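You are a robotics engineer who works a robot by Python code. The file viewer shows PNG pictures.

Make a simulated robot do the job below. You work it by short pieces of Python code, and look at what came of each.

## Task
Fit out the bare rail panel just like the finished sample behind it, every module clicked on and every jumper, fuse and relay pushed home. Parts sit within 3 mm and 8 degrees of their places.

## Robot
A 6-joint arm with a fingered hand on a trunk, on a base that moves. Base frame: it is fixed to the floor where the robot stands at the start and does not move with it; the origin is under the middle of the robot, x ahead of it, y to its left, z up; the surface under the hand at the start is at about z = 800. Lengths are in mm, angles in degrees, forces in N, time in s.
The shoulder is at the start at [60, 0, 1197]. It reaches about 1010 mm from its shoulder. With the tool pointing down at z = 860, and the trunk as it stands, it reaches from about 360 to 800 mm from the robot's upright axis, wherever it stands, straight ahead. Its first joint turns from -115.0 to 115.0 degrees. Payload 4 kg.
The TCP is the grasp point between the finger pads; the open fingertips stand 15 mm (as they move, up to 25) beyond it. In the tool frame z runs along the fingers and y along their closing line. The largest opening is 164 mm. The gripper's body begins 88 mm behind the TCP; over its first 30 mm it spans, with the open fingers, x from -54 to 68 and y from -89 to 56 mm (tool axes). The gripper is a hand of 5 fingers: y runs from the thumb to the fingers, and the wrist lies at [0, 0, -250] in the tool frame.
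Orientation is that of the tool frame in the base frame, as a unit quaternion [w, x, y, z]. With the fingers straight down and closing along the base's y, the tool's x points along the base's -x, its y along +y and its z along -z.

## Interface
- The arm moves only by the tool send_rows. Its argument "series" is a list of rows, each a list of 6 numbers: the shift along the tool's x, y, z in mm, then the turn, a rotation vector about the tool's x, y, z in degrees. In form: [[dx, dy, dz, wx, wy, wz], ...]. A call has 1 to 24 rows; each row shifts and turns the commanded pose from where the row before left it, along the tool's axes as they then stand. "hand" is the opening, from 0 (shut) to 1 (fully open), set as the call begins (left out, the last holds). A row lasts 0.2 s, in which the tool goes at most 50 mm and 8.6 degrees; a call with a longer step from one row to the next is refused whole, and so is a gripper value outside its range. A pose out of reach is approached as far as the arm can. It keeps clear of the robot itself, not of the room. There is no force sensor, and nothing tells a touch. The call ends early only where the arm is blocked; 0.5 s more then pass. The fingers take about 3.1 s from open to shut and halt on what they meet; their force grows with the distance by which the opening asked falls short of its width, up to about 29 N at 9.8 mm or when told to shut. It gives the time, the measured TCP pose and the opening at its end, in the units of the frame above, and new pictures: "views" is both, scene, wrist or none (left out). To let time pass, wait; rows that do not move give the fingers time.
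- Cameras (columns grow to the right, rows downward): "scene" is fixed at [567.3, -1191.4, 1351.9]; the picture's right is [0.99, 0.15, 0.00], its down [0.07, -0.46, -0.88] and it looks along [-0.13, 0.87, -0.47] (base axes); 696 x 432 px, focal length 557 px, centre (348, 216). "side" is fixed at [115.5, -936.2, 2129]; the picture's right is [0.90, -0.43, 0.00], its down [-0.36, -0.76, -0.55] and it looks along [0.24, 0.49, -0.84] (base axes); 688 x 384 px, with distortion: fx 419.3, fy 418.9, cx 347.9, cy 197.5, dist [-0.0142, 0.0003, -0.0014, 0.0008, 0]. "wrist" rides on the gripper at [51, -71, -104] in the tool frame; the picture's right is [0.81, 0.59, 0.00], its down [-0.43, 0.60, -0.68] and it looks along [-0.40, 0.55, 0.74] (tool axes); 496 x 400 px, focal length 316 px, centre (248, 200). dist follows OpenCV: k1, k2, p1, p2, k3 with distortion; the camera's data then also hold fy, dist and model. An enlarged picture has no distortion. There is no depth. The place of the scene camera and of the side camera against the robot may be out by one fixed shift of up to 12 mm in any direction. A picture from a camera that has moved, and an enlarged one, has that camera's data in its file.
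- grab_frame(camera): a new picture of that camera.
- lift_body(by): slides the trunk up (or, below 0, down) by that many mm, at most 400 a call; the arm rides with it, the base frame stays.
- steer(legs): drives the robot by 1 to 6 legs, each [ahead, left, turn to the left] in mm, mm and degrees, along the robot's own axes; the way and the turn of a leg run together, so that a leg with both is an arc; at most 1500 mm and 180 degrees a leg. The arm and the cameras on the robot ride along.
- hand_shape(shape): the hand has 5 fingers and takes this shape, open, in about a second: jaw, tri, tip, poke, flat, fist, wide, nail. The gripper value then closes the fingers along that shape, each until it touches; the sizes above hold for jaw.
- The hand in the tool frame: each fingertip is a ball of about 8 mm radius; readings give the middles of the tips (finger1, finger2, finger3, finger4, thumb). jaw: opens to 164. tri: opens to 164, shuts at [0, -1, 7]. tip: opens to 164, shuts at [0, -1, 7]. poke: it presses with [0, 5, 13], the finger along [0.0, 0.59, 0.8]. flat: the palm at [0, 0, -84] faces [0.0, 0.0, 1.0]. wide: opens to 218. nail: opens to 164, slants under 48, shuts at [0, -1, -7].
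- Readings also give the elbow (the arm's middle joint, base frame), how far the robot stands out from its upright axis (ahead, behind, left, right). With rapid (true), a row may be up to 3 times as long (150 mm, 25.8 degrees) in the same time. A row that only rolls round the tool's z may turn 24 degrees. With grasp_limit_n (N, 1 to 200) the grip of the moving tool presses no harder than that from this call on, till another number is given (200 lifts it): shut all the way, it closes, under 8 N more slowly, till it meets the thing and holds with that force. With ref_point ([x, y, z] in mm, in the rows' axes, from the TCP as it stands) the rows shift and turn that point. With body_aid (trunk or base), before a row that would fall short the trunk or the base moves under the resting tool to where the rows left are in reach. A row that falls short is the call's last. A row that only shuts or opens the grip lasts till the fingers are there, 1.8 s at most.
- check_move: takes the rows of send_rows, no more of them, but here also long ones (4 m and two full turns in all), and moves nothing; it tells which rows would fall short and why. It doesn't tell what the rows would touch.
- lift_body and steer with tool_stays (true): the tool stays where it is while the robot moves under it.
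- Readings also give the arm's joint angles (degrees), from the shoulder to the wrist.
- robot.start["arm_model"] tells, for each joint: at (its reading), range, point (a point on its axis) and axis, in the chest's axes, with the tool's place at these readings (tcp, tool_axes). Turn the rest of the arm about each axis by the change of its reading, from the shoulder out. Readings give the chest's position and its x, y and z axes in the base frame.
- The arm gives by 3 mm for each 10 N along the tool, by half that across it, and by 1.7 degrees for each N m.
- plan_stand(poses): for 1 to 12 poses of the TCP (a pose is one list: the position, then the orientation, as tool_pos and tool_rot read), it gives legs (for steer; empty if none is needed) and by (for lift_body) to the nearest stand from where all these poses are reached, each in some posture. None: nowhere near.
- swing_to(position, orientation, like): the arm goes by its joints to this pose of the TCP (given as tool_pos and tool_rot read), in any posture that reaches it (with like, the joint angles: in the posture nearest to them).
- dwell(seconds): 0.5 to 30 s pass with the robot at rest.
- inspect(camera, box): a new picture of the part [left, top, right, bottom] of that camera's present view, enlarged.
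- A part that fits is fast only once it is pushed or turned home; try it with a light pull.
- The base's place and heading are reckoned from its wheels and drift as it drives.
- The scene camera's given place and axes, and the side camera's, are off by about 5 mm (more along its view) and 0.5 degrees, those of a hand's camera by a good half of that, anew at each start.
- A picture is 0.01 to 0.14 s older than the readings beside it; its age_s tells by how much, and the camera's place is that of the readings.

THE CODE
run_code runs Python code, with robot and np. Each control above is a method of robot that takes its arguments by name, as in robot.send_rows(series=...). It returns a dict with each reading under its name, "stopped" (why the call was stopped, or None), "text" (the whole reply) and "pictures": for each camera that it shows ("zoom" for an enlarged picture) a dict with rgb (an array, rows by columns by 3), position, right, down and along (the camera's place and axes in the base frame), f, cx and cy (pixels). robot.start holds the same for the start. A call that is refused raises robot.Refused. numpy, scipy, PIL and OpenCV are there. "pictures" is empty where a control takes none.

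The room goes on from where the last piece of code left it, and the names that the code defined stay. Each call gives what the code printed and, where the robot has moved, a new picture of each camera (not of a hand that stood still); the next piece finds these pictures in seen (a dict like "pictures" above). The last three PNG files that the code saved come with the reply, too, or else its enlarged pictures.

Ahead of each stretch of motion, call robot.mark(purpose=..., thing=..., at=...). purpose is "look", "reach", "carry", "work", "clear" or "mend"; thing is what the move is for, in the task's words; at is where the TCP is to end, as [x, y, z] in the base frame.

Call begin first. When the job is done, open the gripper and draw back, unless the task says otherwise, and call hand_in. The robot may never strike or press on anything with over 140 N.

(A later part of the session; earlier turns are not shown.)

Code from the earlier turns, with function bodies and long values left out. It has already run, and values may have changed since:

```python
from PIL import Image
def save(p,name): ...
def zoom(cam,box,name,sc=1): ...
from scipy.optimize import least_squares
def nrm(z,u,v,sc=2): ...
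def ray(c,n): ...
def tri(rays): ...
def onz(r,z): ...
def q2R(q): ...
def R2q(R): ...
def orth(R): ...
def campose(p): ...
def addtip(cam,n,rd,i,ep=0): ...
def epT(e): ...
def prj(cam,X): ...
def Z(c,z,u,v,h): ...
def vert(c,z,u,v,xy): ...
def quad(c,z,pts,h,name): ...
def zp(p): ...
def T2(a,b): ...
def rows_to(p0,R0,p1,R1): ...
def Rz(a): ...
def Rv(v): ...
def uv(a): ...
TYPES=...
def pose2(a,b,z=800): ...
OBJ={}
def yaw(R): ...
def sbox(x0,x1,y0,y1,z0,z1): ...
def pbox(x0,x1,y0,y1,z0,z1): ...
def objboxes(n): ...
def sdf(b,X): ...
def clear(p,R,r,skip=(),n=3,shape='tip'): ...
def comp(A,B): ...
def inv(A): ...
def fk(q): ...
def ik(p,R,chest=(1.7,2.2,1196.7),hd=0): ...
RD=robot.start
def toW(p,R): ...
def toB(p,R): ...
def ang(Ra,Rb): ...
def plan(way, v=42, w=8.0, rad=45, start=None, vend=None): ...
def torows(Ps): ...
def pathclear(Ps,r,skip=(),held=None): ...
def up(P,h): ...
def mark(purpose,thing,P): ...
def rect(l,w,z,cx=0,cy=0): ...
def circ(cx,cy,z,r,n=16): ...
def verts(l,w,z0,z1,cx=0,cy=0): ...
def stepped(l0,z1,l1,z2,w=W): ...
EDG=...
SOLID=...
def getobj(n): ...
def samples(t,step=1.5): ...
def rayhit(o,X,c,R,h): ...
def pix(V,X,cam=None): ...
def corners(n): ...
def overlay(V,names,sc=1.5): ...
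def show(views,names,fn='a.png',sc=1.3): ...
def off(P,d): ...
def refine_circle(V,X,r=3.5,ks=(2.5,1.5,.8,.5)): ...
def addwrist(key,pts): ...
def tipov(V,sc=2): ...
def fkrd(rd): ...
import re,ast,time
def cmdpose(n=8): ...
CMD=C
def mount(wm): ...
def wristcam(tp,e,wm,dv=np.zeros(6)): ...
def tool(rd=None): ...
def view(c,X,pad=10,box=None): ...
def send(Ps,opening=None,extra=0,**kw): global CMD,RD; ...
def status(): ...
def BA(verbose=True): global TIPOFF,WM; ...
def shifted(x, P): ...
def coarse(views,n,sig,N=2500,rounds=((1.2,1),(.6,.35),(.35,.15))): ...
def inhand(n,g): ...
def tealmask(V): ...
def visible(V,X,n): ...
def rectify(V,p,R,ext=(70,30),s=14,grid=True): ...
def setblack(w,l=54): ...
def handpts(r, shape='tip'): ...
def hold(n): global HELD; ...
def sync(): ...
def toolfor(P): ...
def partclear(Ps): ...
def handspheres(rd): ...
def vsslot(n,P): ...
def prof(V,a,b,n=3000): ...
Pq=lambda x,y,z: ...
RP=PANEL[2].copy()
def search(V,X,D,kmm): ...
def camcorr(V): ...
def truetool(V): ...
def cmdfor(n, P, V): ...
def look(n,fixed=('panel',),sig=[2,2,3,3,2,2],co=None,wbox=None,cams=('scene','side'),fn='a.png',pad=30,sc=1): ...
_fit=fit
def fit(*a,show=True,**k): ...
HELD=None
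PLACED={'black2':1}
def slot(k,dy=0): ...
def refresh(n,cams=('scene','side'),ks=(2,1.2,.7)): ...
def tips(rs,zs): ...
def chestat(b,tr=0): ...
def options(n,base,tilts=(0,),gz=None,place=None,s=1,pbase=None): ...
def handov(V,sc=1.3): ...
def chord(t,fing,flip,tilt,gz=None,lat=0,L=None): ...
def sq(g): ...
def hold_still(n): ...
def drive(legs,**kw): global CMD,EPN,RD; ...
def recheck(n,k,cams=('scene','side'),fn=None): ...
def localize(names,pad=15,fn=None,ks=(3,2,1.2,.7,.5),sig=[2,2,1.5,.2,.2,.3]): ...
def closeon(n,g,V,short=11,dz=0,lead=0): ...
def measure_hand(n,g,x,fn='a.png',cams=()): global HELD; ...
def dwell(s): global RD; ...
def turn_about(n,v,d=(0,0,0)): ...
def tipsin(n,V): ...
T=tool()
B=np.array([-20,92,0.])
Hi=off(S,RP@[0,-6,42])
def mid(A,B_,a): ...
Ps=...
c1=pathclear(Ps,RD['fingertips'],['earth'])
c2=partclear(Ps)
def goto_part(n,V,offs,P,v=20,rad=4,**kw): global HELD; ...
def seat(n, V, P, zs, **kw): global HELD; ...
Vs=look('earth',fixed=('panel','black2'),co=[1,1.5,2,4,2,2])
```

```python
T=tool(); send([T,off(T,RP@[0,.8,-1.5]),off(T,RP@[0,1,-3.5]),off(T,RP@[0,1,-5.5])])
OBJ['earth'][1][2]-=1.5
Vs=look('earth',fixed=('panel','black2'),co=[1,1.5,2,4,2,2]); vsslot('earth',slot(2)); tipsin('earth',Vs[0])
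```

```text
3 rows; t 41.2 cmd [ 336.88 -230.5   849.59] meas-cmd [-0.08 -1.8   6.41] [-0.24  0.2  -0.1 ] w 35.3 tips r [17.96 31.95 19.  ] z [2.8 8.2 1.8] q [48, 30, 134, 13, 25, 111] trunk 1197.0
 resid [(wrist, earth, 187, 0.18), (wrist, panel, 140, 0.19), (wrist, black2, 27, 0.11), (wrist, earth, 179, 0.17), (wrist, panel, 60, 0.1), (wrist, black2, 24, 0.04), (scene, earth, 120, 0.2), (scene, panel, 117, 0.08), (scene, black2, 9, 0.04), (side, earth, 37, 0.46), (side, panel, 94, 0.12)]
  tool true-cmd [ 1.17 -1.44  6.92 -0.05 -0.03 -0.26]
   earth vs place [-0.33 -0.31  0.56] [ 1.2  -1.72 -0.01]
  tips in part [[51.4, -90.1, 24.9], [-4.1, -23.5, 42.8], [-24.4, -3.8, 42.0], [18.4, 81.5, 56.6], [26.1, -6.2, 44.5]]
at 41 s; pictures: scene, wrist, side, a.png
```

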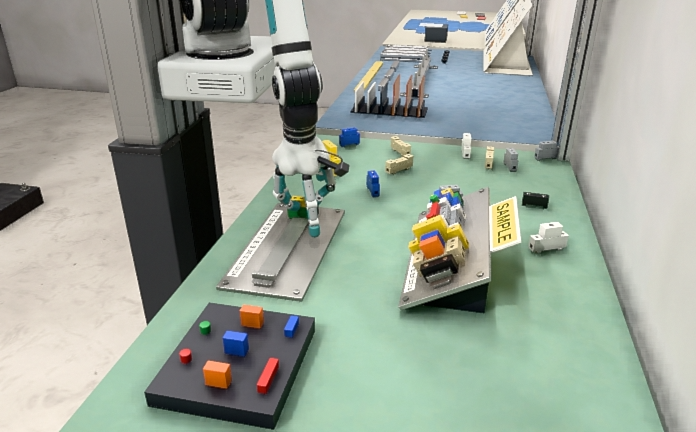

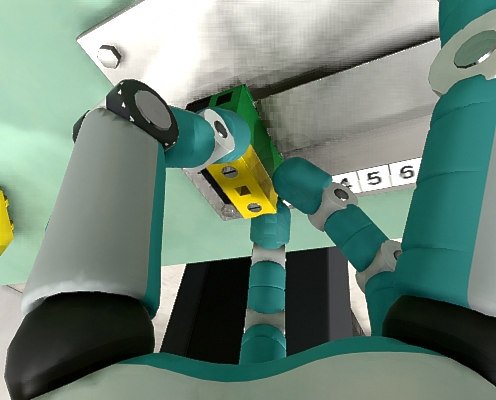

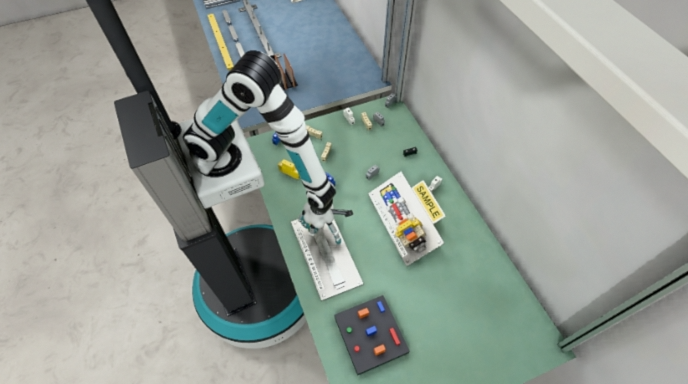

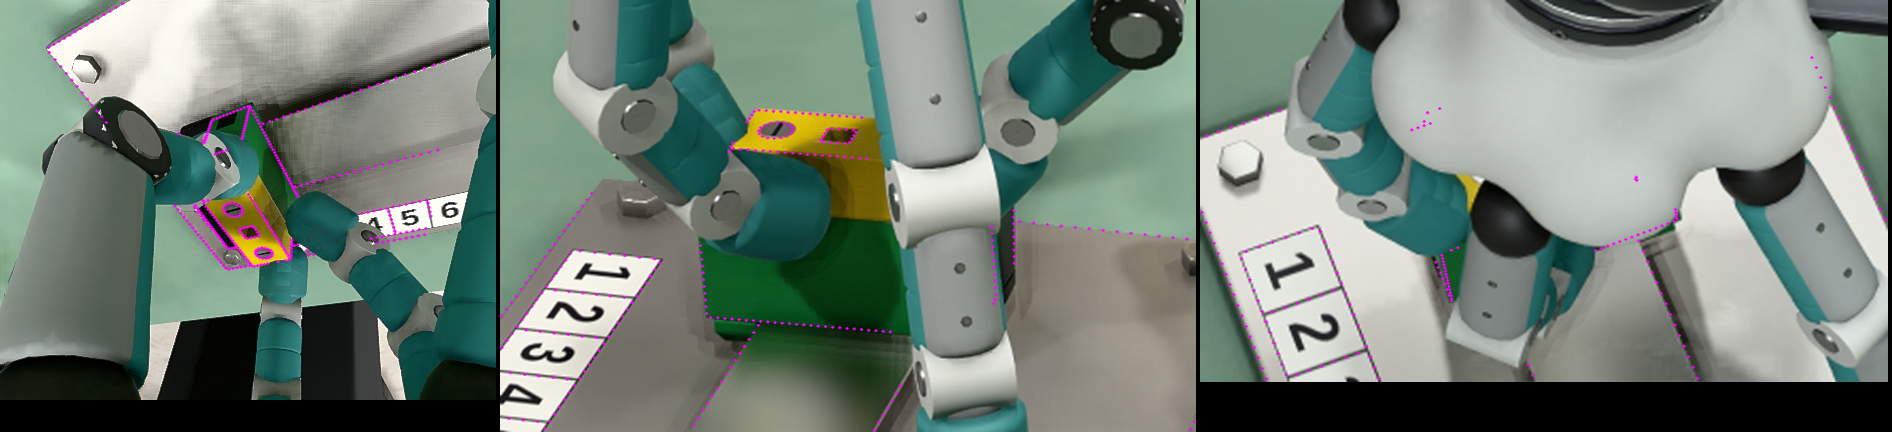

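```python
def rotabout(T,c,v): R=Rv(v); return c+R@(T[0]-c),R@T[1]
T=tool(); c=OBJ['earth'][1]+[0,0,38]
send([T,off(rotabout(T,c,RP@[0,1.5,0]),RP@[0.5,0.2,-1.5]),off(rotabout(T,c,RP@[0,3,0]),RP@[1,0.4,-3])])
Vs=look('earth',fixed=('panel','black2'),co=[1,1,1,2,2,1]); vsslot('earth',slot(2)); tipsin('earth',Vs[0])
```

```text
2 rows; t 42.1 cmd [ 338.   -230.17  846.33] meas-cmd [ 0.1  -1.53  8.47] [-0.39 -0.69  0.03] w 35.3 tips r [17.96 32.52 19.  ] z [2.8 7.8 1.8] q [47, 31, 133, 9, 26, 116] trunk 1196.9
 resid [(wrist, earth, 107, 0.38), (wrist, panel, 54, 0.6), (wrist, black2, 26, 0.28), (wrist, earth, 72, 0.21), (wrist, panel, 8, 0.49), (wrist, black2, 26, 0.03), (scene, earth, 93, 0.1), (scene, panel, 125, 0.08), (scene, black2, 8, 0.25), (side, earth, 47, 0.2), (side, panel, 104, 0.06), (side, black2, 1, 0.19)]
  tool true-cmd [ 0.59 -0.93 -1.24 -0.09  0.01 -0.04]
   earth vs place [-0.85  0.3  -0.52] [ 0.61  0.23 -0.82]
  tips in part [[52.0, -89.3, 13.1], [-4.4, -23.9, 32.7], [-25.2, -2.9, 33.2], [16.6, 81.4, 47.1], [25.6, -6.1, 33.9]]
at 42 s; pictures: scene, wrist, side, a.png
```

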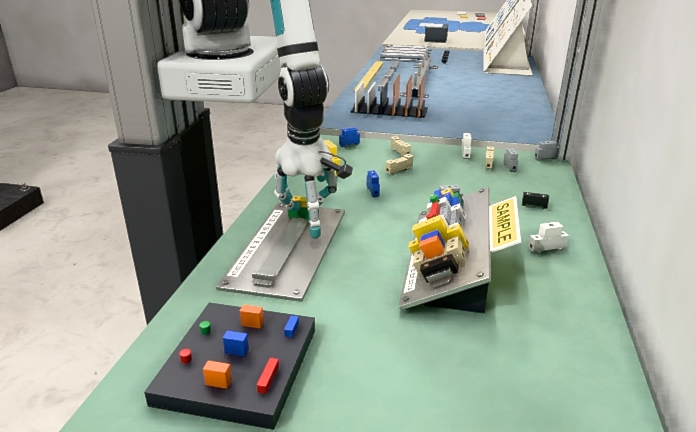

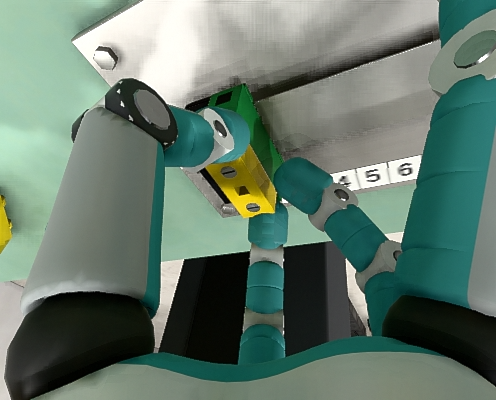

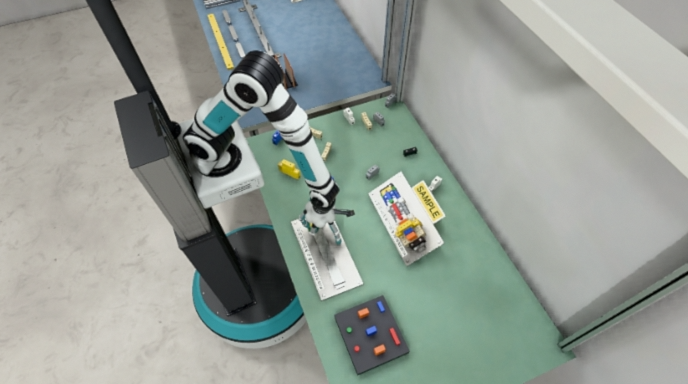

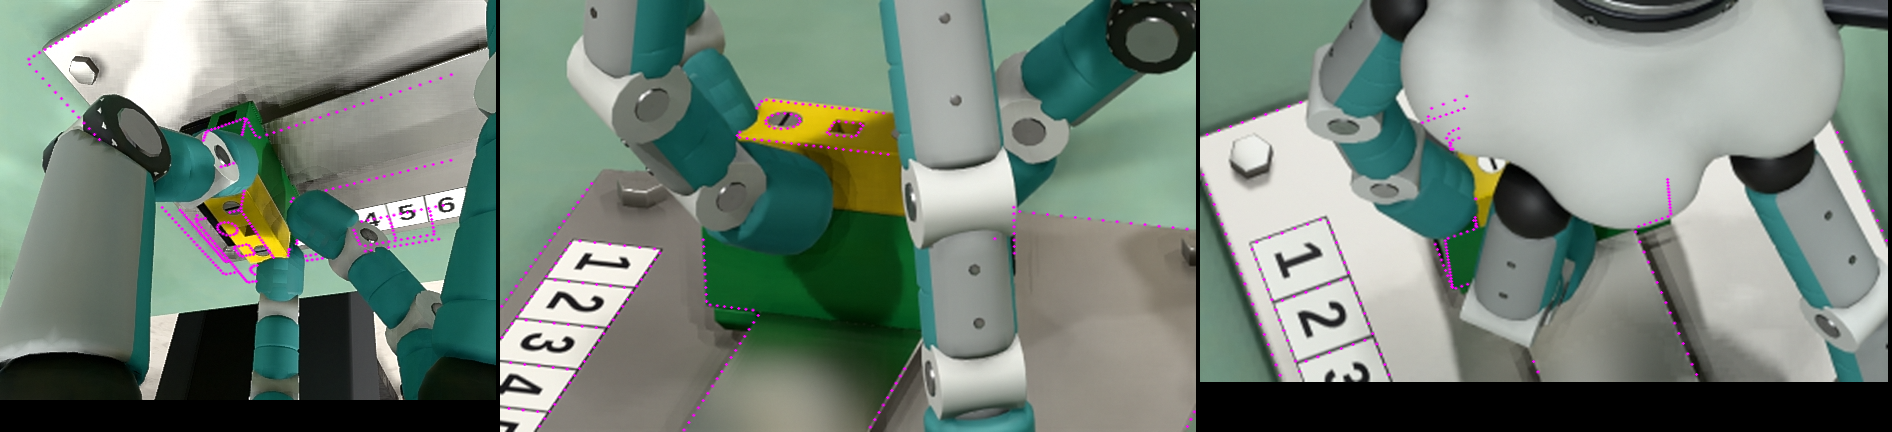

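```python
BIAS=np.array([1.2,-0.2,1.0])
def wview(X=None,pad=10,box=None):
    V=view('wrist',X,pad,box); d=np.array(RD['tool_pos'])-CMD[0]; Rm=q2R(RD['tool_rot'])@CMD[1].T
    if np.linalg.norm(d)>3:
        p=tool()[0]; V['cam']=(p+d+Rm@(V['cam'][0]-p),V['cam'][1]@Rm.T); V['hand']=(V['hand'][0]+d,V['hand'][1])
    return V
def look(n,fixed=('panel',),sig=[2,2,3,3,2,2],co=None,wbox=None,cams=('scene','side'),fn='a.png',pad=30,sc=1):
    Vs=[wview(corners(n),pad+15,wbox),wview(corners(n),8)]+[view(c,corners(n),20) for c in cams]
    x=fit(Vs[:1],{},list(fixed),camsig=[2,2,2.5,.3,.3,.3],ks=(3.5,3,2,1.2,.7),show=False); Vs[1]['cam']=Vs[0]['cam']
    if co is not None: coarse(Vs[1:],n,co)
    fit(Vs,{n:sig},list(fixed),camsig=[1,1,1,.2,.2,.2],ks=(1.5,1.2,.7,.5),show=False)
    import io,contextlib
    b=io.StringIO()
    with contextlib.redirect_stdout(b): _fit(Vs,{n:[1,1,1,1,1,1]},list(fixed),camsig=[.5,.5,.5,.1,.1,.1],ks=(.5,))
    rr=ast.literal_eval(b.getvalue().split('\n')[0][7:]); print('  fit',[(c[:2],k[:3],m,e) for c,k,m,e in rr if k in(n,'panel') and m>25],'true-cmd',camcorr(Vs[0]))
    if fn: show([Vs[0]]+[V for V in Vs[2:] if V['c']=='scene' or len(cams)==1],[n]+list(fixed),fn,sc)
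    return Vs
Vs=look('earth',fixed=('panel','black2'),co=[1,1,1,2,2,1],fn=None); vsslot('earth',slot(2))
T=tool(); c=OBJ['earth'][1]+[0,0,46]; T2_=rotabout(T,c,RP@[0,-2,0])
send([T,off(T,RP@[0,-.5,5]),off(T2_,RP@[-.5,-1.3,10]),off(T2_,RP@[-.5,-1.5,13.5])])
Vs=look('earth',fixed=('panel','black2'),co=[1,1,1.5,2,2,1]); vsslot('earth',slot(2)); tipsin('earth',Vs[0])
```

```text
fit [('wr', 'ear', 174, 0.19), ('wr', 'pan', 155, 0.22), ('wr', 'ear', 171, 0.17), ('wr', 'pan', 62, 0.15), ('sc', 'ear', 112, 0.14), ('sc', 'pan', 124, 0.08), ('si', 'ear', 56, 0.33), ('si', 'pan', 89, 0.11)] true-cmd [ 1.5  -1.91  9.72 -0.32 -0.81  0.01]
   earth vs place [-0.78 -0.41 -0.18] [ 0.15  0.22 -0.27]
3 rows; t 43.2 cmd [ 337.71 -231.66  860.06] meas-cmd [-1.41 -0.14 -0.16] [ 0.16 -0.14  0.12] w 33.3 tips r [19.18 30.64 22.2 ] z [4.5 7.3 5.7] q [48, 29, 134, 11, 26, 113] trunk 1196.6
  fit [('wr', 'ear', 192, 0.15), ('wr', 'pan', 155, 0.19), ('wr', 'ear', 175, 0.11), ('wr', 'pan', 66, 0.15), ('sc', 'ear', 106, 0.2), ('sc', 'pan', 129, 0.07), ('si', 'ear', 41, 0.25), ('si', 'pan', 109, 0.09)] true-cmd [-0.12  0.06  0.28  0.16 -0.38  0.15]
   earth vs place [ 0.84 -0.82  0.88] [-1.79 -0.32 -0.79]
  tips in part [[50.7, -89.5, 24.2], [-7.9, -25.2, 43.3], [-25.2, -3.6, 46.4], [13.7, 79.4, 65.0], [26.3, -6.1, 44.1]]
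at 43 s; pictures: scene, wrist, side, a.png
```

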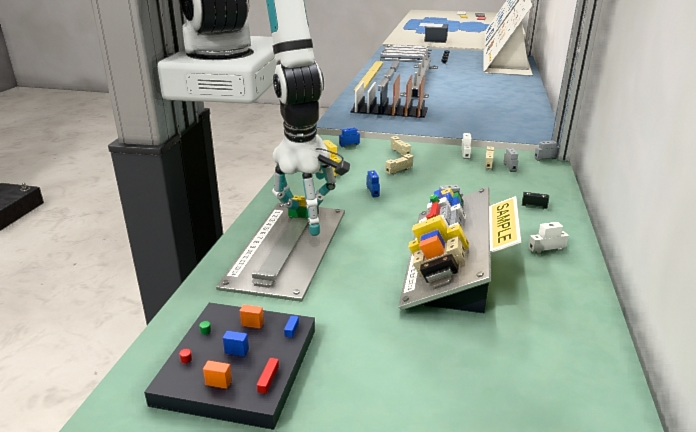

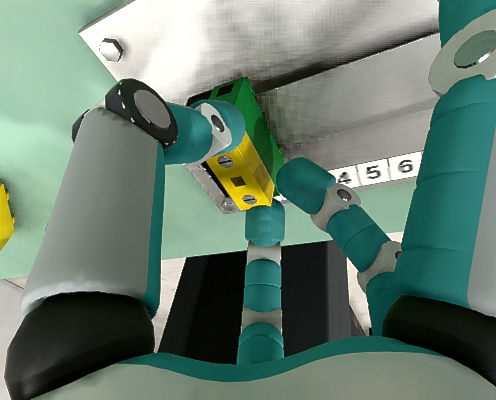

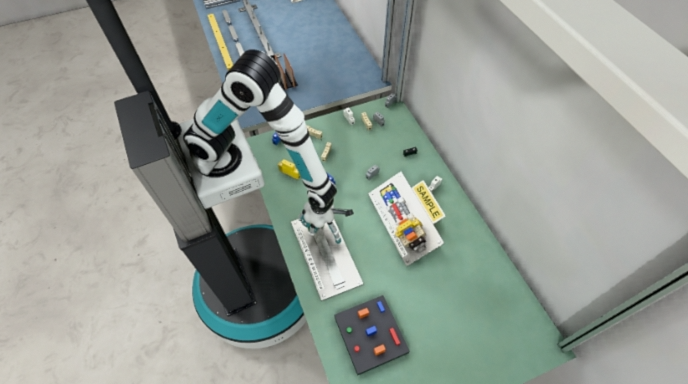

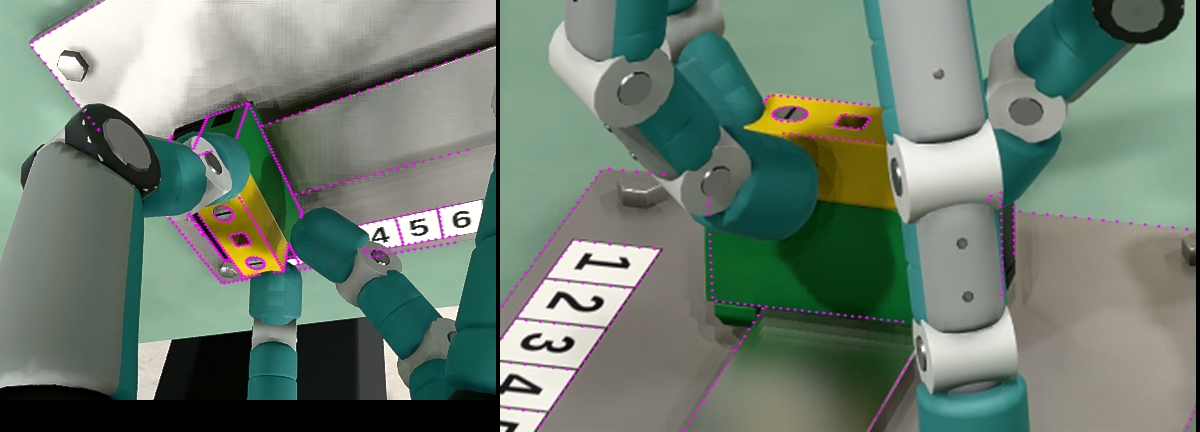

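```python
HELD=None; PLACED['earth']=2; BASE=(47,-15)
options('blue2',BASE,(10,),gz=42)
```

```text
blue2 fing 2 flip 0 tilt 10 open (14.4, 'grey1', 'f4') squeezed (20.2, 'table', 'f4') (array([  3.,  35., 126.,  -9.,  28., -88.]), 0.0) 0.0
blue2 fing 2 flip 1 tilt 10 open (26.4, 'table', 'f3t') squeezed (20.2, 'table', 'f4') (array([ 11.,  29., 142.,  85.,   5.,  -9.]), 0.0) 0.0
blue2 fing 3 flip 0 tilt 10 open (20.0, 'beige2', 'f1') squeezed (20.2, 'table', 'f1') (array([  3.,  35., 126.,  -9.,  28.,  56.]), 0.0) 0.0
blue2 fing 3 flip 1 tilt 10 open (24.2, 'panel', 'f1') squeezed (20.2, 'table', 'f1') (array([   9.,   28.,  141.,   34.,    5., -172.]), 15.7) 0.0
at 43 s; pictures: none, as the robot has not moved
```

```python
g=chord('term',3,0,10,42); G=comp(OBJ['blue2'][1:],g[:2]); T=tool()
Ps=plan([off(T,[0,0,55]),off(G,[0,0,75])],rad=40); print(len(Ps),pathclear(Ps[1:],37,['earth']),clear(*Ps[-1],90))
mark('clear','green-yellow earth terminal module',off(T,[0,0,55]))
send(hold_still(2),opening=56)
mark('reach','blue terminal module',G)
send(Ps)
def shape(s):
    global RD
    RD=robot.hand_shape(shape=s); RD['cmd']=CMD; status(); print(RD['fingertips'])
shape('tri')
V,x=localize(['blue2'],20)
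recheck('earth',2,fn='a.png'); recheck('black2',1)
```

```text
19 [(38.7, 'smods', 'f1', 7), (42.7, 'black2', 'tht', 1), (58.1, 'rail', 'f2t', 1), (58.2, 'blue2', 'f2t', 15)] [(61.0, 'yel', 'tht'), (69.7, 'grey1', 'f2t'), (74.9, 'yel', 'tht')]
2 rows; t 45.8 cmd [ 337.71 -231.66  860.06] meas-cmd [-0.01  0.46  1.54] [ 0.06 -0.06  0.05] w 56.5 tips r [35.68 35.82 36.3 ] z [5.3 5.8 6.6] q [48, 29, 134, 11, 26, 113] trunk 1196.8
18 rows; t 50.5 cmd [467.44 -50.83 922.31] meas-cmd [-2.14  0.43  0.89] [-0.37  0.34 -0.16] w 56.5 tips r [35.68 35.82 36.3 ] z [5.3 5.8 6.6] q [3, 22, 129, -7, 37, 53] trunk 1196.4
t 51.4 cmd [467.44 -50.83 922.31] meas-cmd [-2.14  0.53  0.89] [-0.37  0.34 -0.16] w 154.7 tips r [89.01 88.55 88.7 ] z [6.3 7.2 6.2] q [3, 22, 129, -7, 37, 53] trunk 1196.4
[[112.4, -37.1, -11.1], [52.2, 72.1, 6.3], [-52.1, 71.6, 7.2], [-114.2, -35.9, -11.6], [0.1, -88.7, 6.2]]
 resid [(wrist, blue2, 291, 0.1)]
  tool true-cmd [-1.59  0.09 -0.33 -0.03  0.02  0.01]
 resid [(scene, earth, 251, 0.24), (side, earth, 281, 0.15)]
   earth vs place [ 0.25 -0.7   0.55] [-1.51  0.45 -0.94]
 resid [(scene, black2, 31, 0.1), (side, black2, 84, 0.07)]
   black2 vs place [-0.08 -0.89  0.1 ] [-1.38  0.16 -0.36]
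at 52 s; pictures: scene, wrist, side, a.png
```

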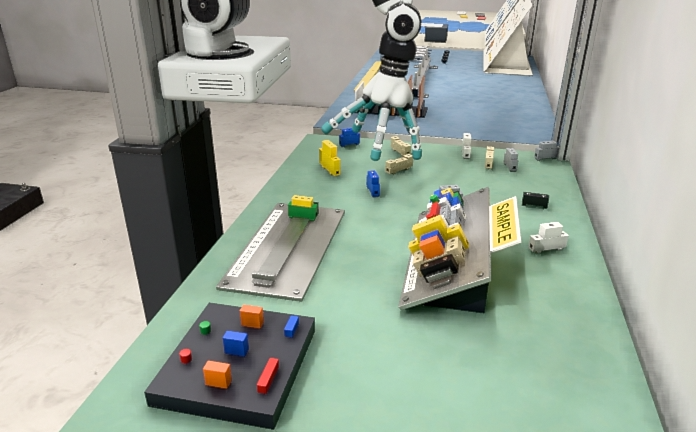

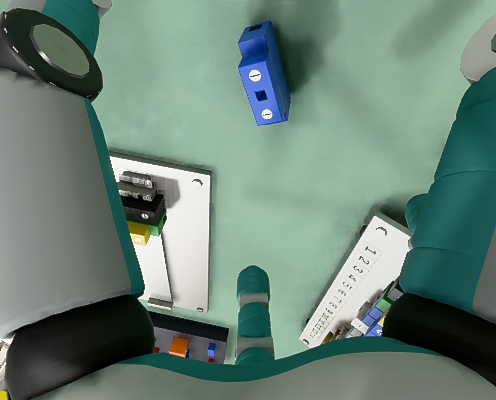

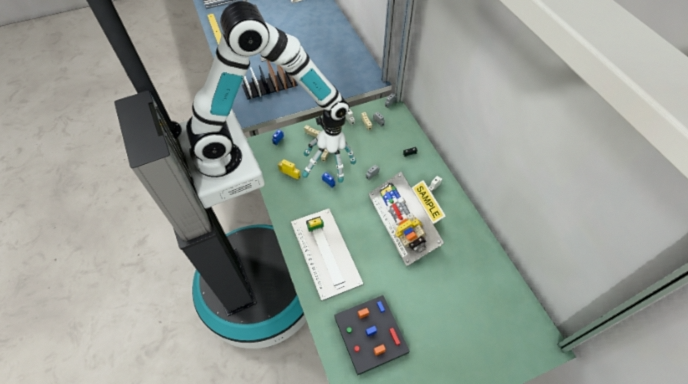

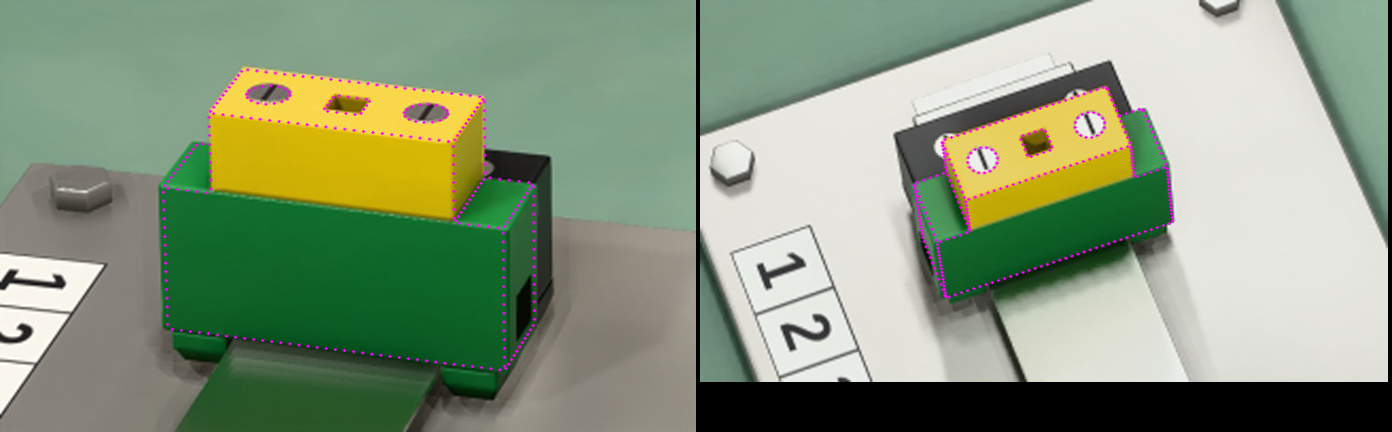

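```python
def mkterm(p): return [e for e in stepped(p[0],p[1],p[2],46,p[3]) if abs(e[0][2]-7)+abs(e[1][2]-7)>0]+rect(p[0],p[3],p[4])+circ(13,0,46+p[5],3.5)+circ(-13,0,46+p[5],3.5)+rect(6,6,46)
def dimfit(views,n,mk,p0):
    t=OBJ[n][0]; p=np.array(p0,float); P0=OBJ[n][1:]
    def pts(p):
        E=np.array(mk(p),float); s=np.concatenate([(np.arange(m)+.5)/m for m in cnt]); i=np.repeat(np.arange(len(E)),cnt); d=E[i,1]-E[i,0]; return E[i,0]+d*s[:,None],d/np.linalg.norm(d,axis=1)[:,None]
    E=np.array(mk(p),float); cnt=np.maximum(1,(np.linalg.norm(E[:,1]-E[:,0],axis=1)/1.5).astype(int)); x=np.r_[p,np.zeros(6*len(views))]; k=len(p)
    def world(x,j): 
        P,D=pts(x[:k]); y=x[k+6*j:k+6*j+6]; R=P0[1]@Rv(y[3:]); return P0[0]+y[:3]+P@R.T,D@R.T
    ms=[visible(V,world(x,0)[0],n) for V in views]
    for km in(1,.7,.5):
        Mm=[search(V,world(x,j)[0][m],world(x,j)[1][m],km) for j,(V,m) in enumerate(zip(views,ms))]
        f=lambda x:np.concatenate([(((pix(V,world(x,j)[0][m])-u)*nn).sum(1)/sc)[ok]/.15 for j,(V,m,(u,nn,sc,ok,w)) in enumerate(zip(views,ms,Mm))]+[x[k:]/np.tile([.3,.3,.3,.05,.05,.2],len(views)),(x[:k]-p)/1.])
        x=least_squares(f,x,loss='soft_l1').x
    print(n,x[:k]); return x[:k]
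Vd=[V]+[view(c,corners('blue2')) for c in('scene','side')]
dimfit(Vd,'blue2',mkterm,[56,32,40,17.2,7,.2])
dimfit([view(c,corners('earth')) for c in('scene','side')],'earth',mkterm,[56,32,40,17.2,7,.2])
def mkwhite(p): return [e for e in stepped(p[0],p[1],p[2],54,p[3]) if abs(e[0][2]-7)+abs(e[1][2]-7)>0]+rect(p[0],p[3],p[4])+circ(p[5],0,p[1]+.2,3.5)+circ(-p[5],0,p[1]+.2,3.5)+circ(0,0,54,p[6])
dimfit([view(c,corners('white2')) for c in('scene','side')],'white2',mkwhite,[70,32,36,17.2,7,26.5,5.5])
def mksock(p): 
    l,w,zb,zm,le=p[:5]; return rect(l,w,zb)+verts(l,w,7,34)+rect(le,w,34,(l-le)/2)+rect(le,w,34,-(l-le)/2)+[((-19,s*w/2,zm),(19,s*w/2,zm)) for s in(-1,1)]+circ(30,0,34.2,3.5)+circ(-30,0,34.2,3.5)+rect(p[5],p[6],zm,p[7])+rect(p[5],p[6],zm,-p[7])
dimfit([view(c,corners('beige3')) for c in('scene','side')],'beige3',mksock,[78,17.2,7,30,19,3,9,8])
def mkyel(p): return [e for e in stepped(p[0],p[1],p[2],72,p[3]) if abs(e[0][2]-7)+abs(e[1][2]-7)>0]+rect(p[0],p[3],p[4])+circ(p[5],0,p[1]+.2,3.5)+circ(-p[5],0,p[1]+.2,3.5)
dimfit([view(c,corners('yel')) for c in('scene',)],'yel',mkyel,[90,46,52,17.2,7,35])
show([V],['blue2'],'a.png',1.5)
```

```text
blue2 [57.26 31.74 39.41 16.98  6.1  -0.09]
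earth [57.55 31.87 39.98 17.43  6.47  0.36]
white2 [69.54 32.03 36.03 17.33  6.4  26.84  5.36]
beige3 [77.94 17.13  6.56 30.14 19.04  2.69  8.89  8.  ]
yel [84.82 45.82 46.99 16.66  5.89 32.64]
at 52 s; pictures: a.png
```

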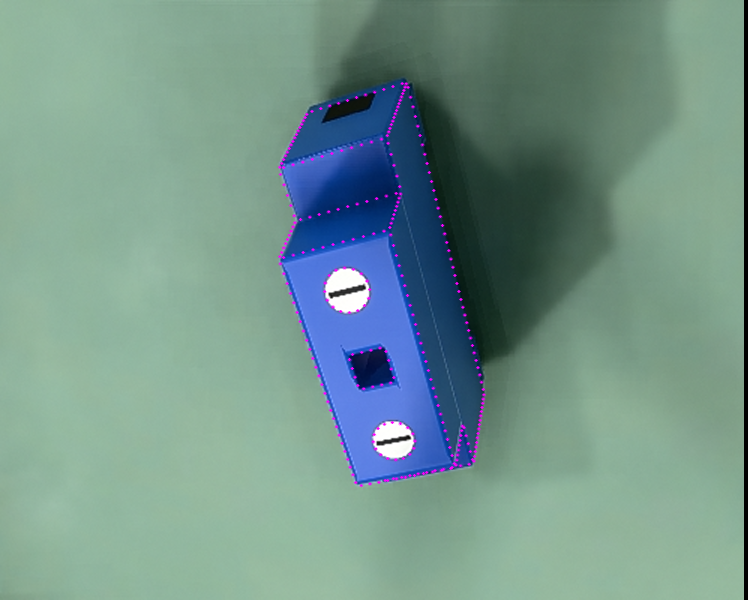

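```python
EDG['term']=mkterm([57.5,31.9,39.7,17.15,6.25,.15]); EDG['white']=mkwhite([69.6,32,35.9,17.2,6.3,26.8,5.4]); EDG['sock']=mksock([77.8,17.15,6.4,30.1,19,2.7,8.9,8])
EDG['black']=rect(53.3,16.9,28)+verts(53.3,16.9,7,28)+circ(16,0,28.2,3.5)+circ(-16,0,28.2,3.5)+[((-18,s*8.45,6.3),(18,s*8.45,6.3)) for s in(-1,1)]
def setboxes(t,b): TYPES[t]['boxes']=b; SOLID[t]=[(np.array([0,0,(z0+z1)/2]),np.array([l/2,w/2,(z1-z0)/2])) for l,w,z0,z1 in b]
setboxes('term',[(57.5,17.15,6.25,31.9),(39.7,17.15,31.9,46)]); setboxes('white',[(69.6,17.2,6.3,32),(35.9,17.2,32,54)]); SEAT=9.4
V,x=localize(['blue2'],20)
Gc=shifted(np.r_[x[:3],0,0,0],G); T=tool()
Ps=[T]+[(Gc[0]+(T[0]-Gc[0])*a*np.array([a,a,1]),Gc[1]) for a in(.95,.85,.73,.61,.5,.4,.3,.22,.15,.08,.03,0)]
send(Ps,opening=54); print(RD['fingertips'])
V,x=localize(['blue2'],25); print('needed',OBJ['blue2'][2].T@(G[0]-truetool(V)[0]))
Image.fromarray(tipov(view('scene',corners('blue2'),30),1.5)).save('a.png')
```

```text
resid [(wrist, blue2, 295, 0.12)]
  tool true-cmd [-1.36  1.01  1.32 -0.03  0.09  0.1 ]
12 rows; t 54.5 cmd [468.8  -51.84 845.99] meas-cmd [-0.1  -1.86  0.11] [-0.37  0.34 -0.16] w 54.8 tips r [32.65 33.27 35.3 ] z [6.6 6.1 5.5] q [3, 35, 126, -9, 28, 56] trunk 1196.4
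[[109.5, -35.6, -8.2], [18.8, 26.7, 6.6], [-19.3, 27.1, 6.1], [-111.8, -36.7, -10.0], [-0.1, -35.3, 5.5]]
 resid [(wrist, blue2, 244, 0.09)]
  tool true-cmd [ 0.46 -0.12  0.56 -0.06  0.03  0.  ]
needed [1.7  1.3  0.76]
at 54 s; pictures: scene, wrist, side, a.png
```

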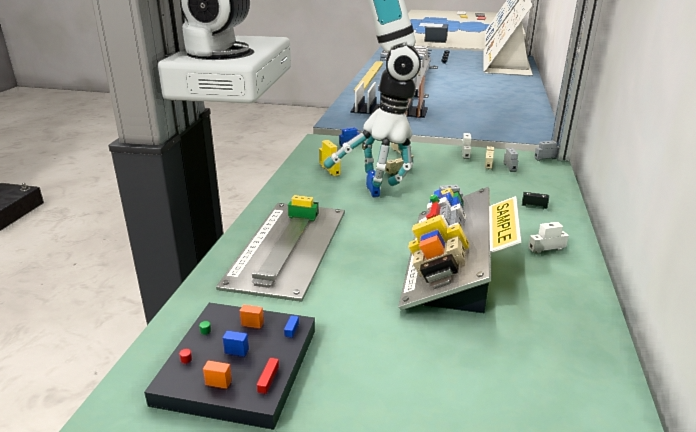

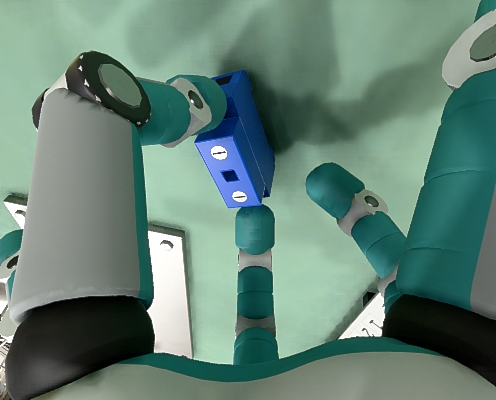

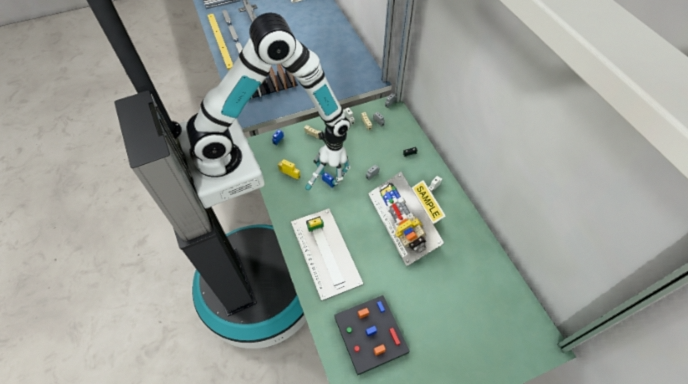

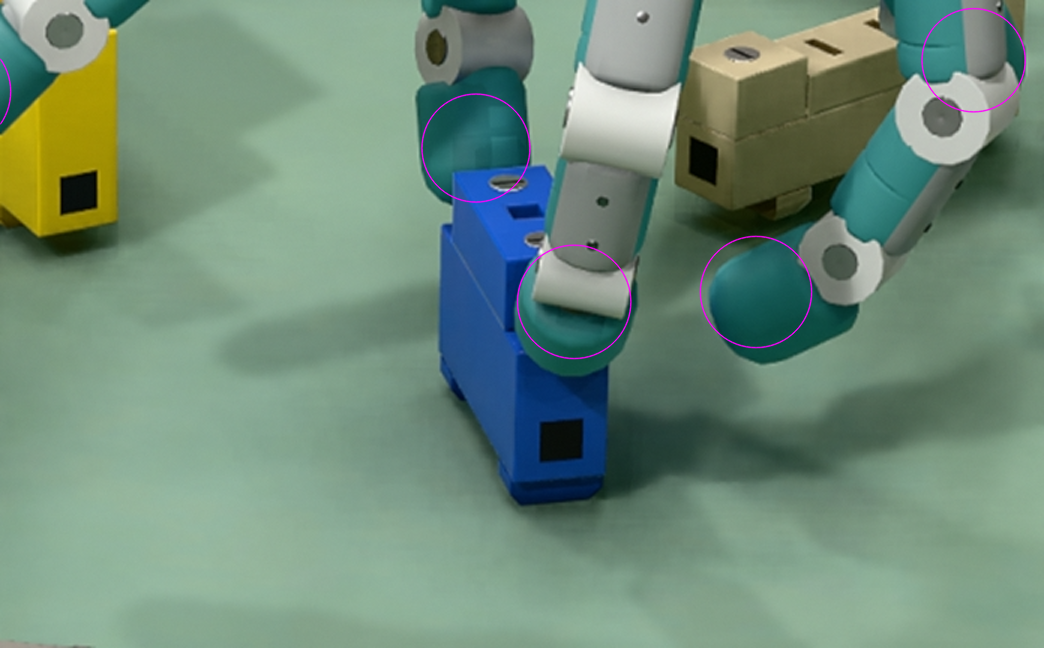

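```python
def closeon(n,g,V,short=10,d=(0,0,0),extra=6,**kw):
    G=comp(OBJ[n][1:],g[:2]); dd=G[0]-truetool(V)[0]+OBJ[n][2]@np.array(d,float); T=tool()
    send([T,off(T,dd)],opening=2*g[2]-16-short,extra=extra,**kw)
closeon('blue2',g,V,d=(0,0,.7)); print(RD['fingertips'])
Vs=measure_hand('blue2',g,x); tipsin('blue2',Vs[0]); print(OBJ['blue2'][1])
Image.fromarray(tipov(view('scene',corners('blue2'),30),1.2)).save('b.png')
```

```text
7 rows; t 56.4 cmd [466.98 -50.71 847.46] meas-cmd [-0.18 -1.29  0.44] [-0.37  0.34 -0.16] w 39.2 tips r [16.57 28.94 24.81] z [2.5 6.  4.6] q [3, 34, 126, -9, 28, 56] trunk 1196.4
[[93.8, -29.7, 3.7], [10.4, 12.9, 2.5], [-15.4, 24.5, 6.0], [-93.5, -30.3, 2.4], [-0.5, -24.8, 4.6]]
 resid [(wrist, blue2, 200, 0.06)]
  in hand vs plan: shift [-2.13 -1.52 -0.85] turn [-1.41 -2.24  0.53]
  tips in part [[58.1, -87.0, 26.2], [-7.0, -21.9, 43.0], [-25.8, -0.5, 44.5], [3.7, 88.0, 64.9], [25.7, -0.1, 44.0]]
[460.44 -54.06 799.9 ]
at 56 s; pictures: scene, wrist, side, a.png, b.png
```

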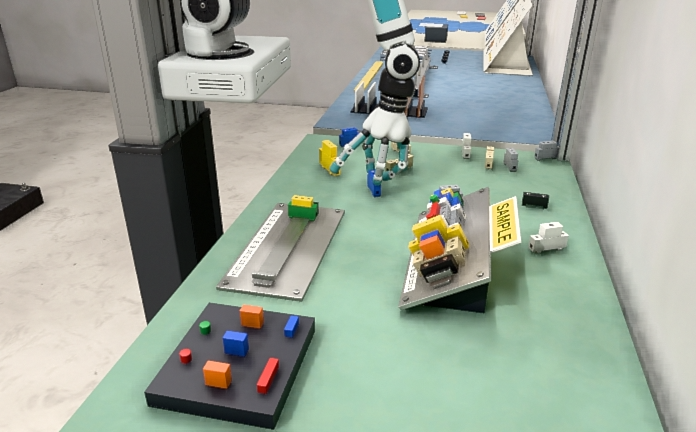

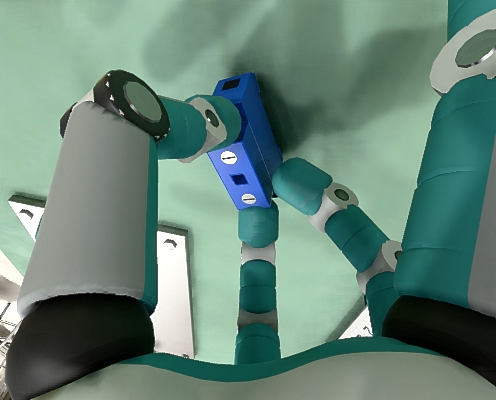

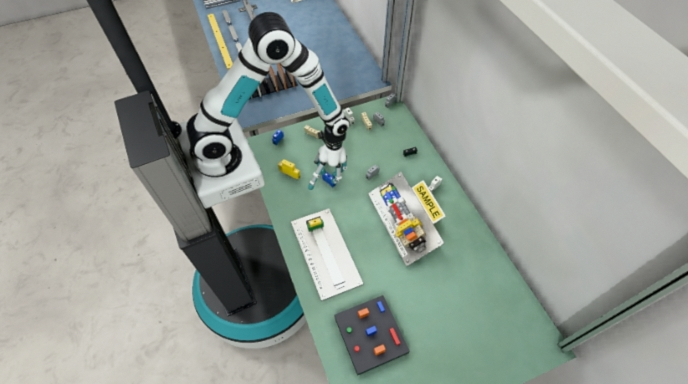

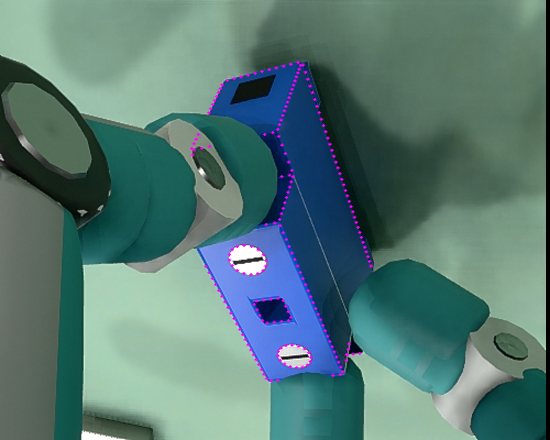

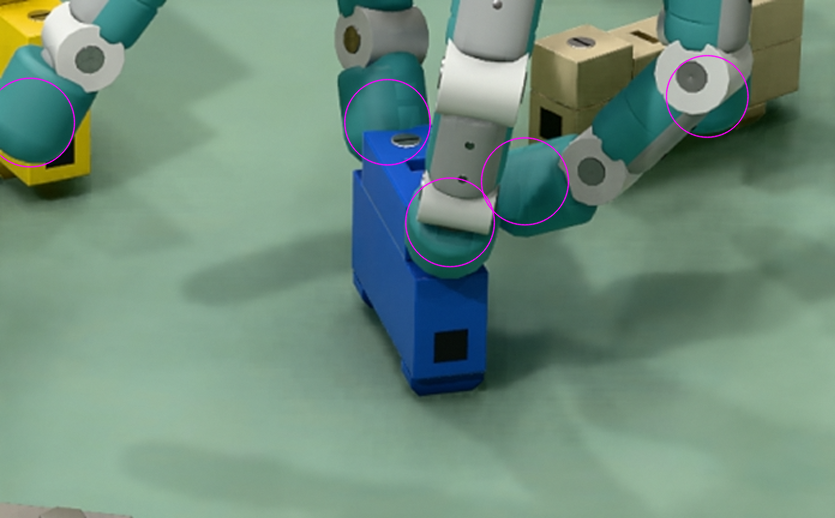

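```python
NAME={'term':'terminal module','white':'white fuse holder module','sock':'relay socket module','black':'black end clamp module','yel':'yellow module','relay':'relay','fuse':'fuse','jb':'blue jumper','jr':'red jumper'}
def nm(n): return {'bl':'blue ','gr':'grey ','o1':'orange ','o2':'orange ','rb':'blue ','fg':'green ','fr':'red '}.get(n[:2] if OBJ[n][0]!='black' else '','')+NAME[OBJ[n][0]]
def flipped(P,f): return (P[0],P[1]@Rz(180)) if f else P
RB=np.array([1.2,-0.2,1.3])   # true minus commanded near the rail
def carry(n,P,via,hover=(0,-3,11),pre=(0,-7,58),v=40,rad=35,mc=5,go=True):
    sync(); T=tool(); S=off(toolfor(P),-RB); H=off(S,RP@np.array(hover,float)); Hp=off(S,RP@np.array(pre,float))
    pts=[T[0]+np.array(a,float) if len(a)==3 else np.array(a[:3],float) for a in via]+[Hp[0]]; d=np.cumsum(np.linalg.norm(np.diff([pts[0]]+pts,axis=0),axis=1)); d=d/max(d[-1],1e-6)
    Ps=plan([(p,mid(T,S,a)) for p,a in zip(pts,d)]+[H],v=v,rad=rad)
    c1=pathclear(Ps[1:],RD['fingertips'],[n]); c2=partclear(Ps); qs=[ik(*Q,chestat(BASE,RD['chest position'][2]-1196.7)) for Q in Ps[::4]+Ps[-1:]]
    print(len(Ps),'hand',c1[:3],'part',c2[:3],'q5',[int(q[0][4]) for q in qs],'q6',[int(q[0][5]) for q in qs],'ikerr',max(q[1] for q in qs))
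    assert c1[0][0]>mc and c2[0][0]>.8 and max(q[1] for q in qs)<1
    if go: mark('carry',nm(n),S); send(Ps); sync(); OBJ[n][1]=OBJ[n][1]+RB
def near(k): return tuple(['panel']+[m for m,j in PLACED.items() if abs(j-k)<=1])
carry('blue2',slot(3),[(0,0,72)])
Vs=look('blue2',fixed=near(3),co=[1.5,1.5,1.5,2,1.5,2]); vsslot('blue2',slot(3)); tipsin('blue2',Vs[0])
```

```text
20 hand [(6.7, 'earth', 'tht', 18), (28.1, 'panel', 'f1', 18), (30.3, 'black2', 'f3t', 18)] part [(3.0, 'earth', 19), (3.5, 'rail', 19), (10.9, 'panel', 19)] q5 [28, 37, 37, 36, 35, 28] q6 [56, 61, 75, 88, 101, 103] ikerr 0.0
19 rows; t 61.2 cmd [ 332.19 -249.8   866.77] meas-cmd [-0.59 -0.2   0.73] [-0.01  0.18  0.25] w 36.4 tips r [16.57 27.54 25.4 ] z [2.5 7.1 5.3] q [51, 29, 132, 12, 28, 103] trunk 1196.4
  fit [('wr', 'blu', 207, 0.12), ('wr', 'pan', 154, 0.21), ('wr', 'blu', 208, 0.09), ('wr', 'pan', 71, 0.12), ('sc', 'blu', 106, 0.18), ('sc', 'pan', 147, 0.11), ('si', 'blu', 42, 0.35), ('si', 'pan', 114, 0.11)] true-cmd [ 1.13 -0.17  1.76  0.17  0.04  0.07]
   blue2 vs place [-0.12 -1.38 11.  ] [ 1.1   1.32 -1.32]
  tips in part [[57.9, -82.1, 29.6], [-7.5, -22.8, 43.7], [-25.2, -0.9, 43.5], [-0.0, 83.2, 60.6], [25.5, -0.7, 44.3]]
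at 61 s; pictures: scene, wrist, side, a.png
```

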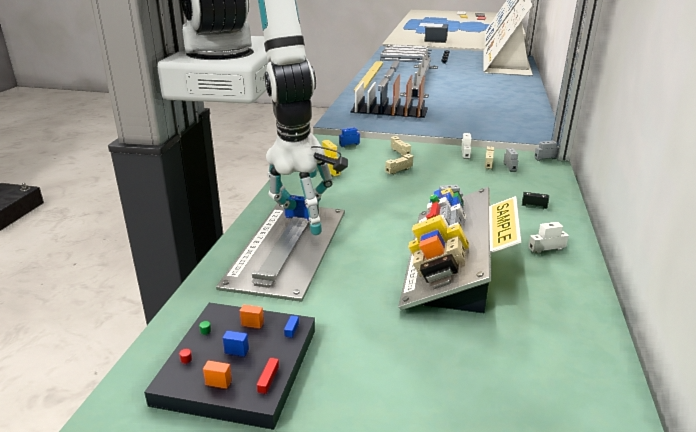

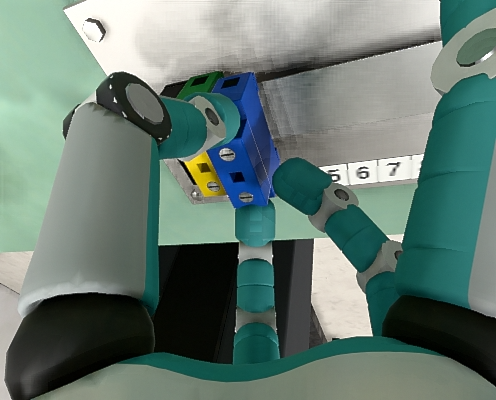

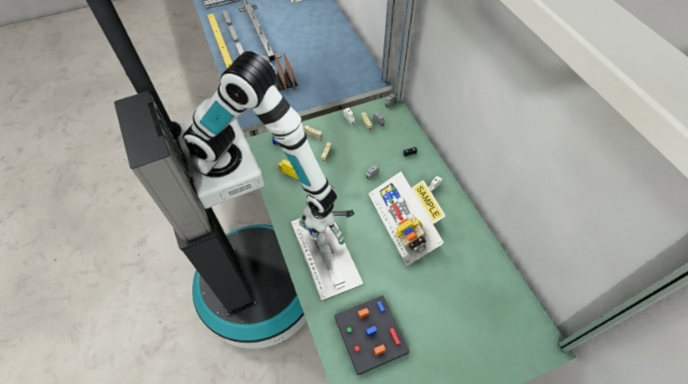

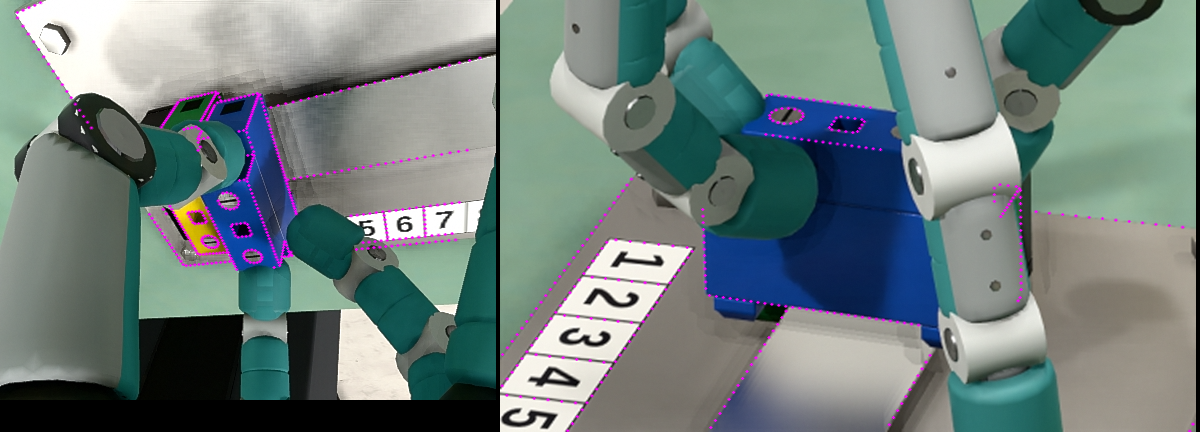

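```python
def seat(n,V,P,zs,k=.14,z0=3,**kw):
    global HELD
    h=(P[1].T@(OBJ[n][1]-P[0]))[2]; S=cmdfor(n,P,V); HELD=(n,comp(inv(S),P)); lean=S[1][:,2]*[1,1,0]/.174
    send([tool(),up(S,h),up(S,h-.3)]+[off(S,np.array([0,0,z])+lean*k*max(0,z0-z)) for z in zs],**kw); OBJ[n][1:]=[P[0]+[0,0,.8],P[1].copy()]; return S
mark('work',nm('blue2'),toolfor(slot(3)))
S=seat('blue2',Vs[0],slot(3,-0.2),[7,4,1,-2,-5,-8,-10])
Vs=look('blue2',fixed=near(3),co=[1,1.5,2,3,2,2]); vsslot('blue2',slot(3)); tipsin('blue2',Vs[0])
```

```text
9 rows; t 63.3 cmd [ 331.5  -245.75  846.  ] meas-cmd [ 0.4  -1.95  9.5 ] [ 0.01 -0.39 -0.11] w 38.8 tips r [15.54 27.83 24.81] z [1.7 6.  4.8] q [51, 30, 133, 15, 24, 98] trunk 1195.8
  fit [('wr', 'blu', 211, 0.16), ('wr', 'pan', 151, 0.21), ('wr', 'blu', 206, 0.1), ('wr', 'pan', 78, 0.18), ('sc', 'blu', 110, 0.11), ('sc', 'pan', 133, 0.11), ('si', 'blu', 40, 0.35), ('si', 'pan', 119, 0.12)] true-cmd [ 2.17 -2.08  9.86 -0.02 -0.33 -0.06]
   blue2 vs place [ 0.09 -0.47  0.43] [0.44 0.38 0.2 ]
  tips in part [[58.2, -82.1, 28.9], [-7.9, -20.4, 42.7], [-24.7, 0.1, 41.9], [0.9, 83.9, 57.4], [25.3, 0.2, 42.9]]
at 63 s; pictures: scene, wrist, side, a.png
```

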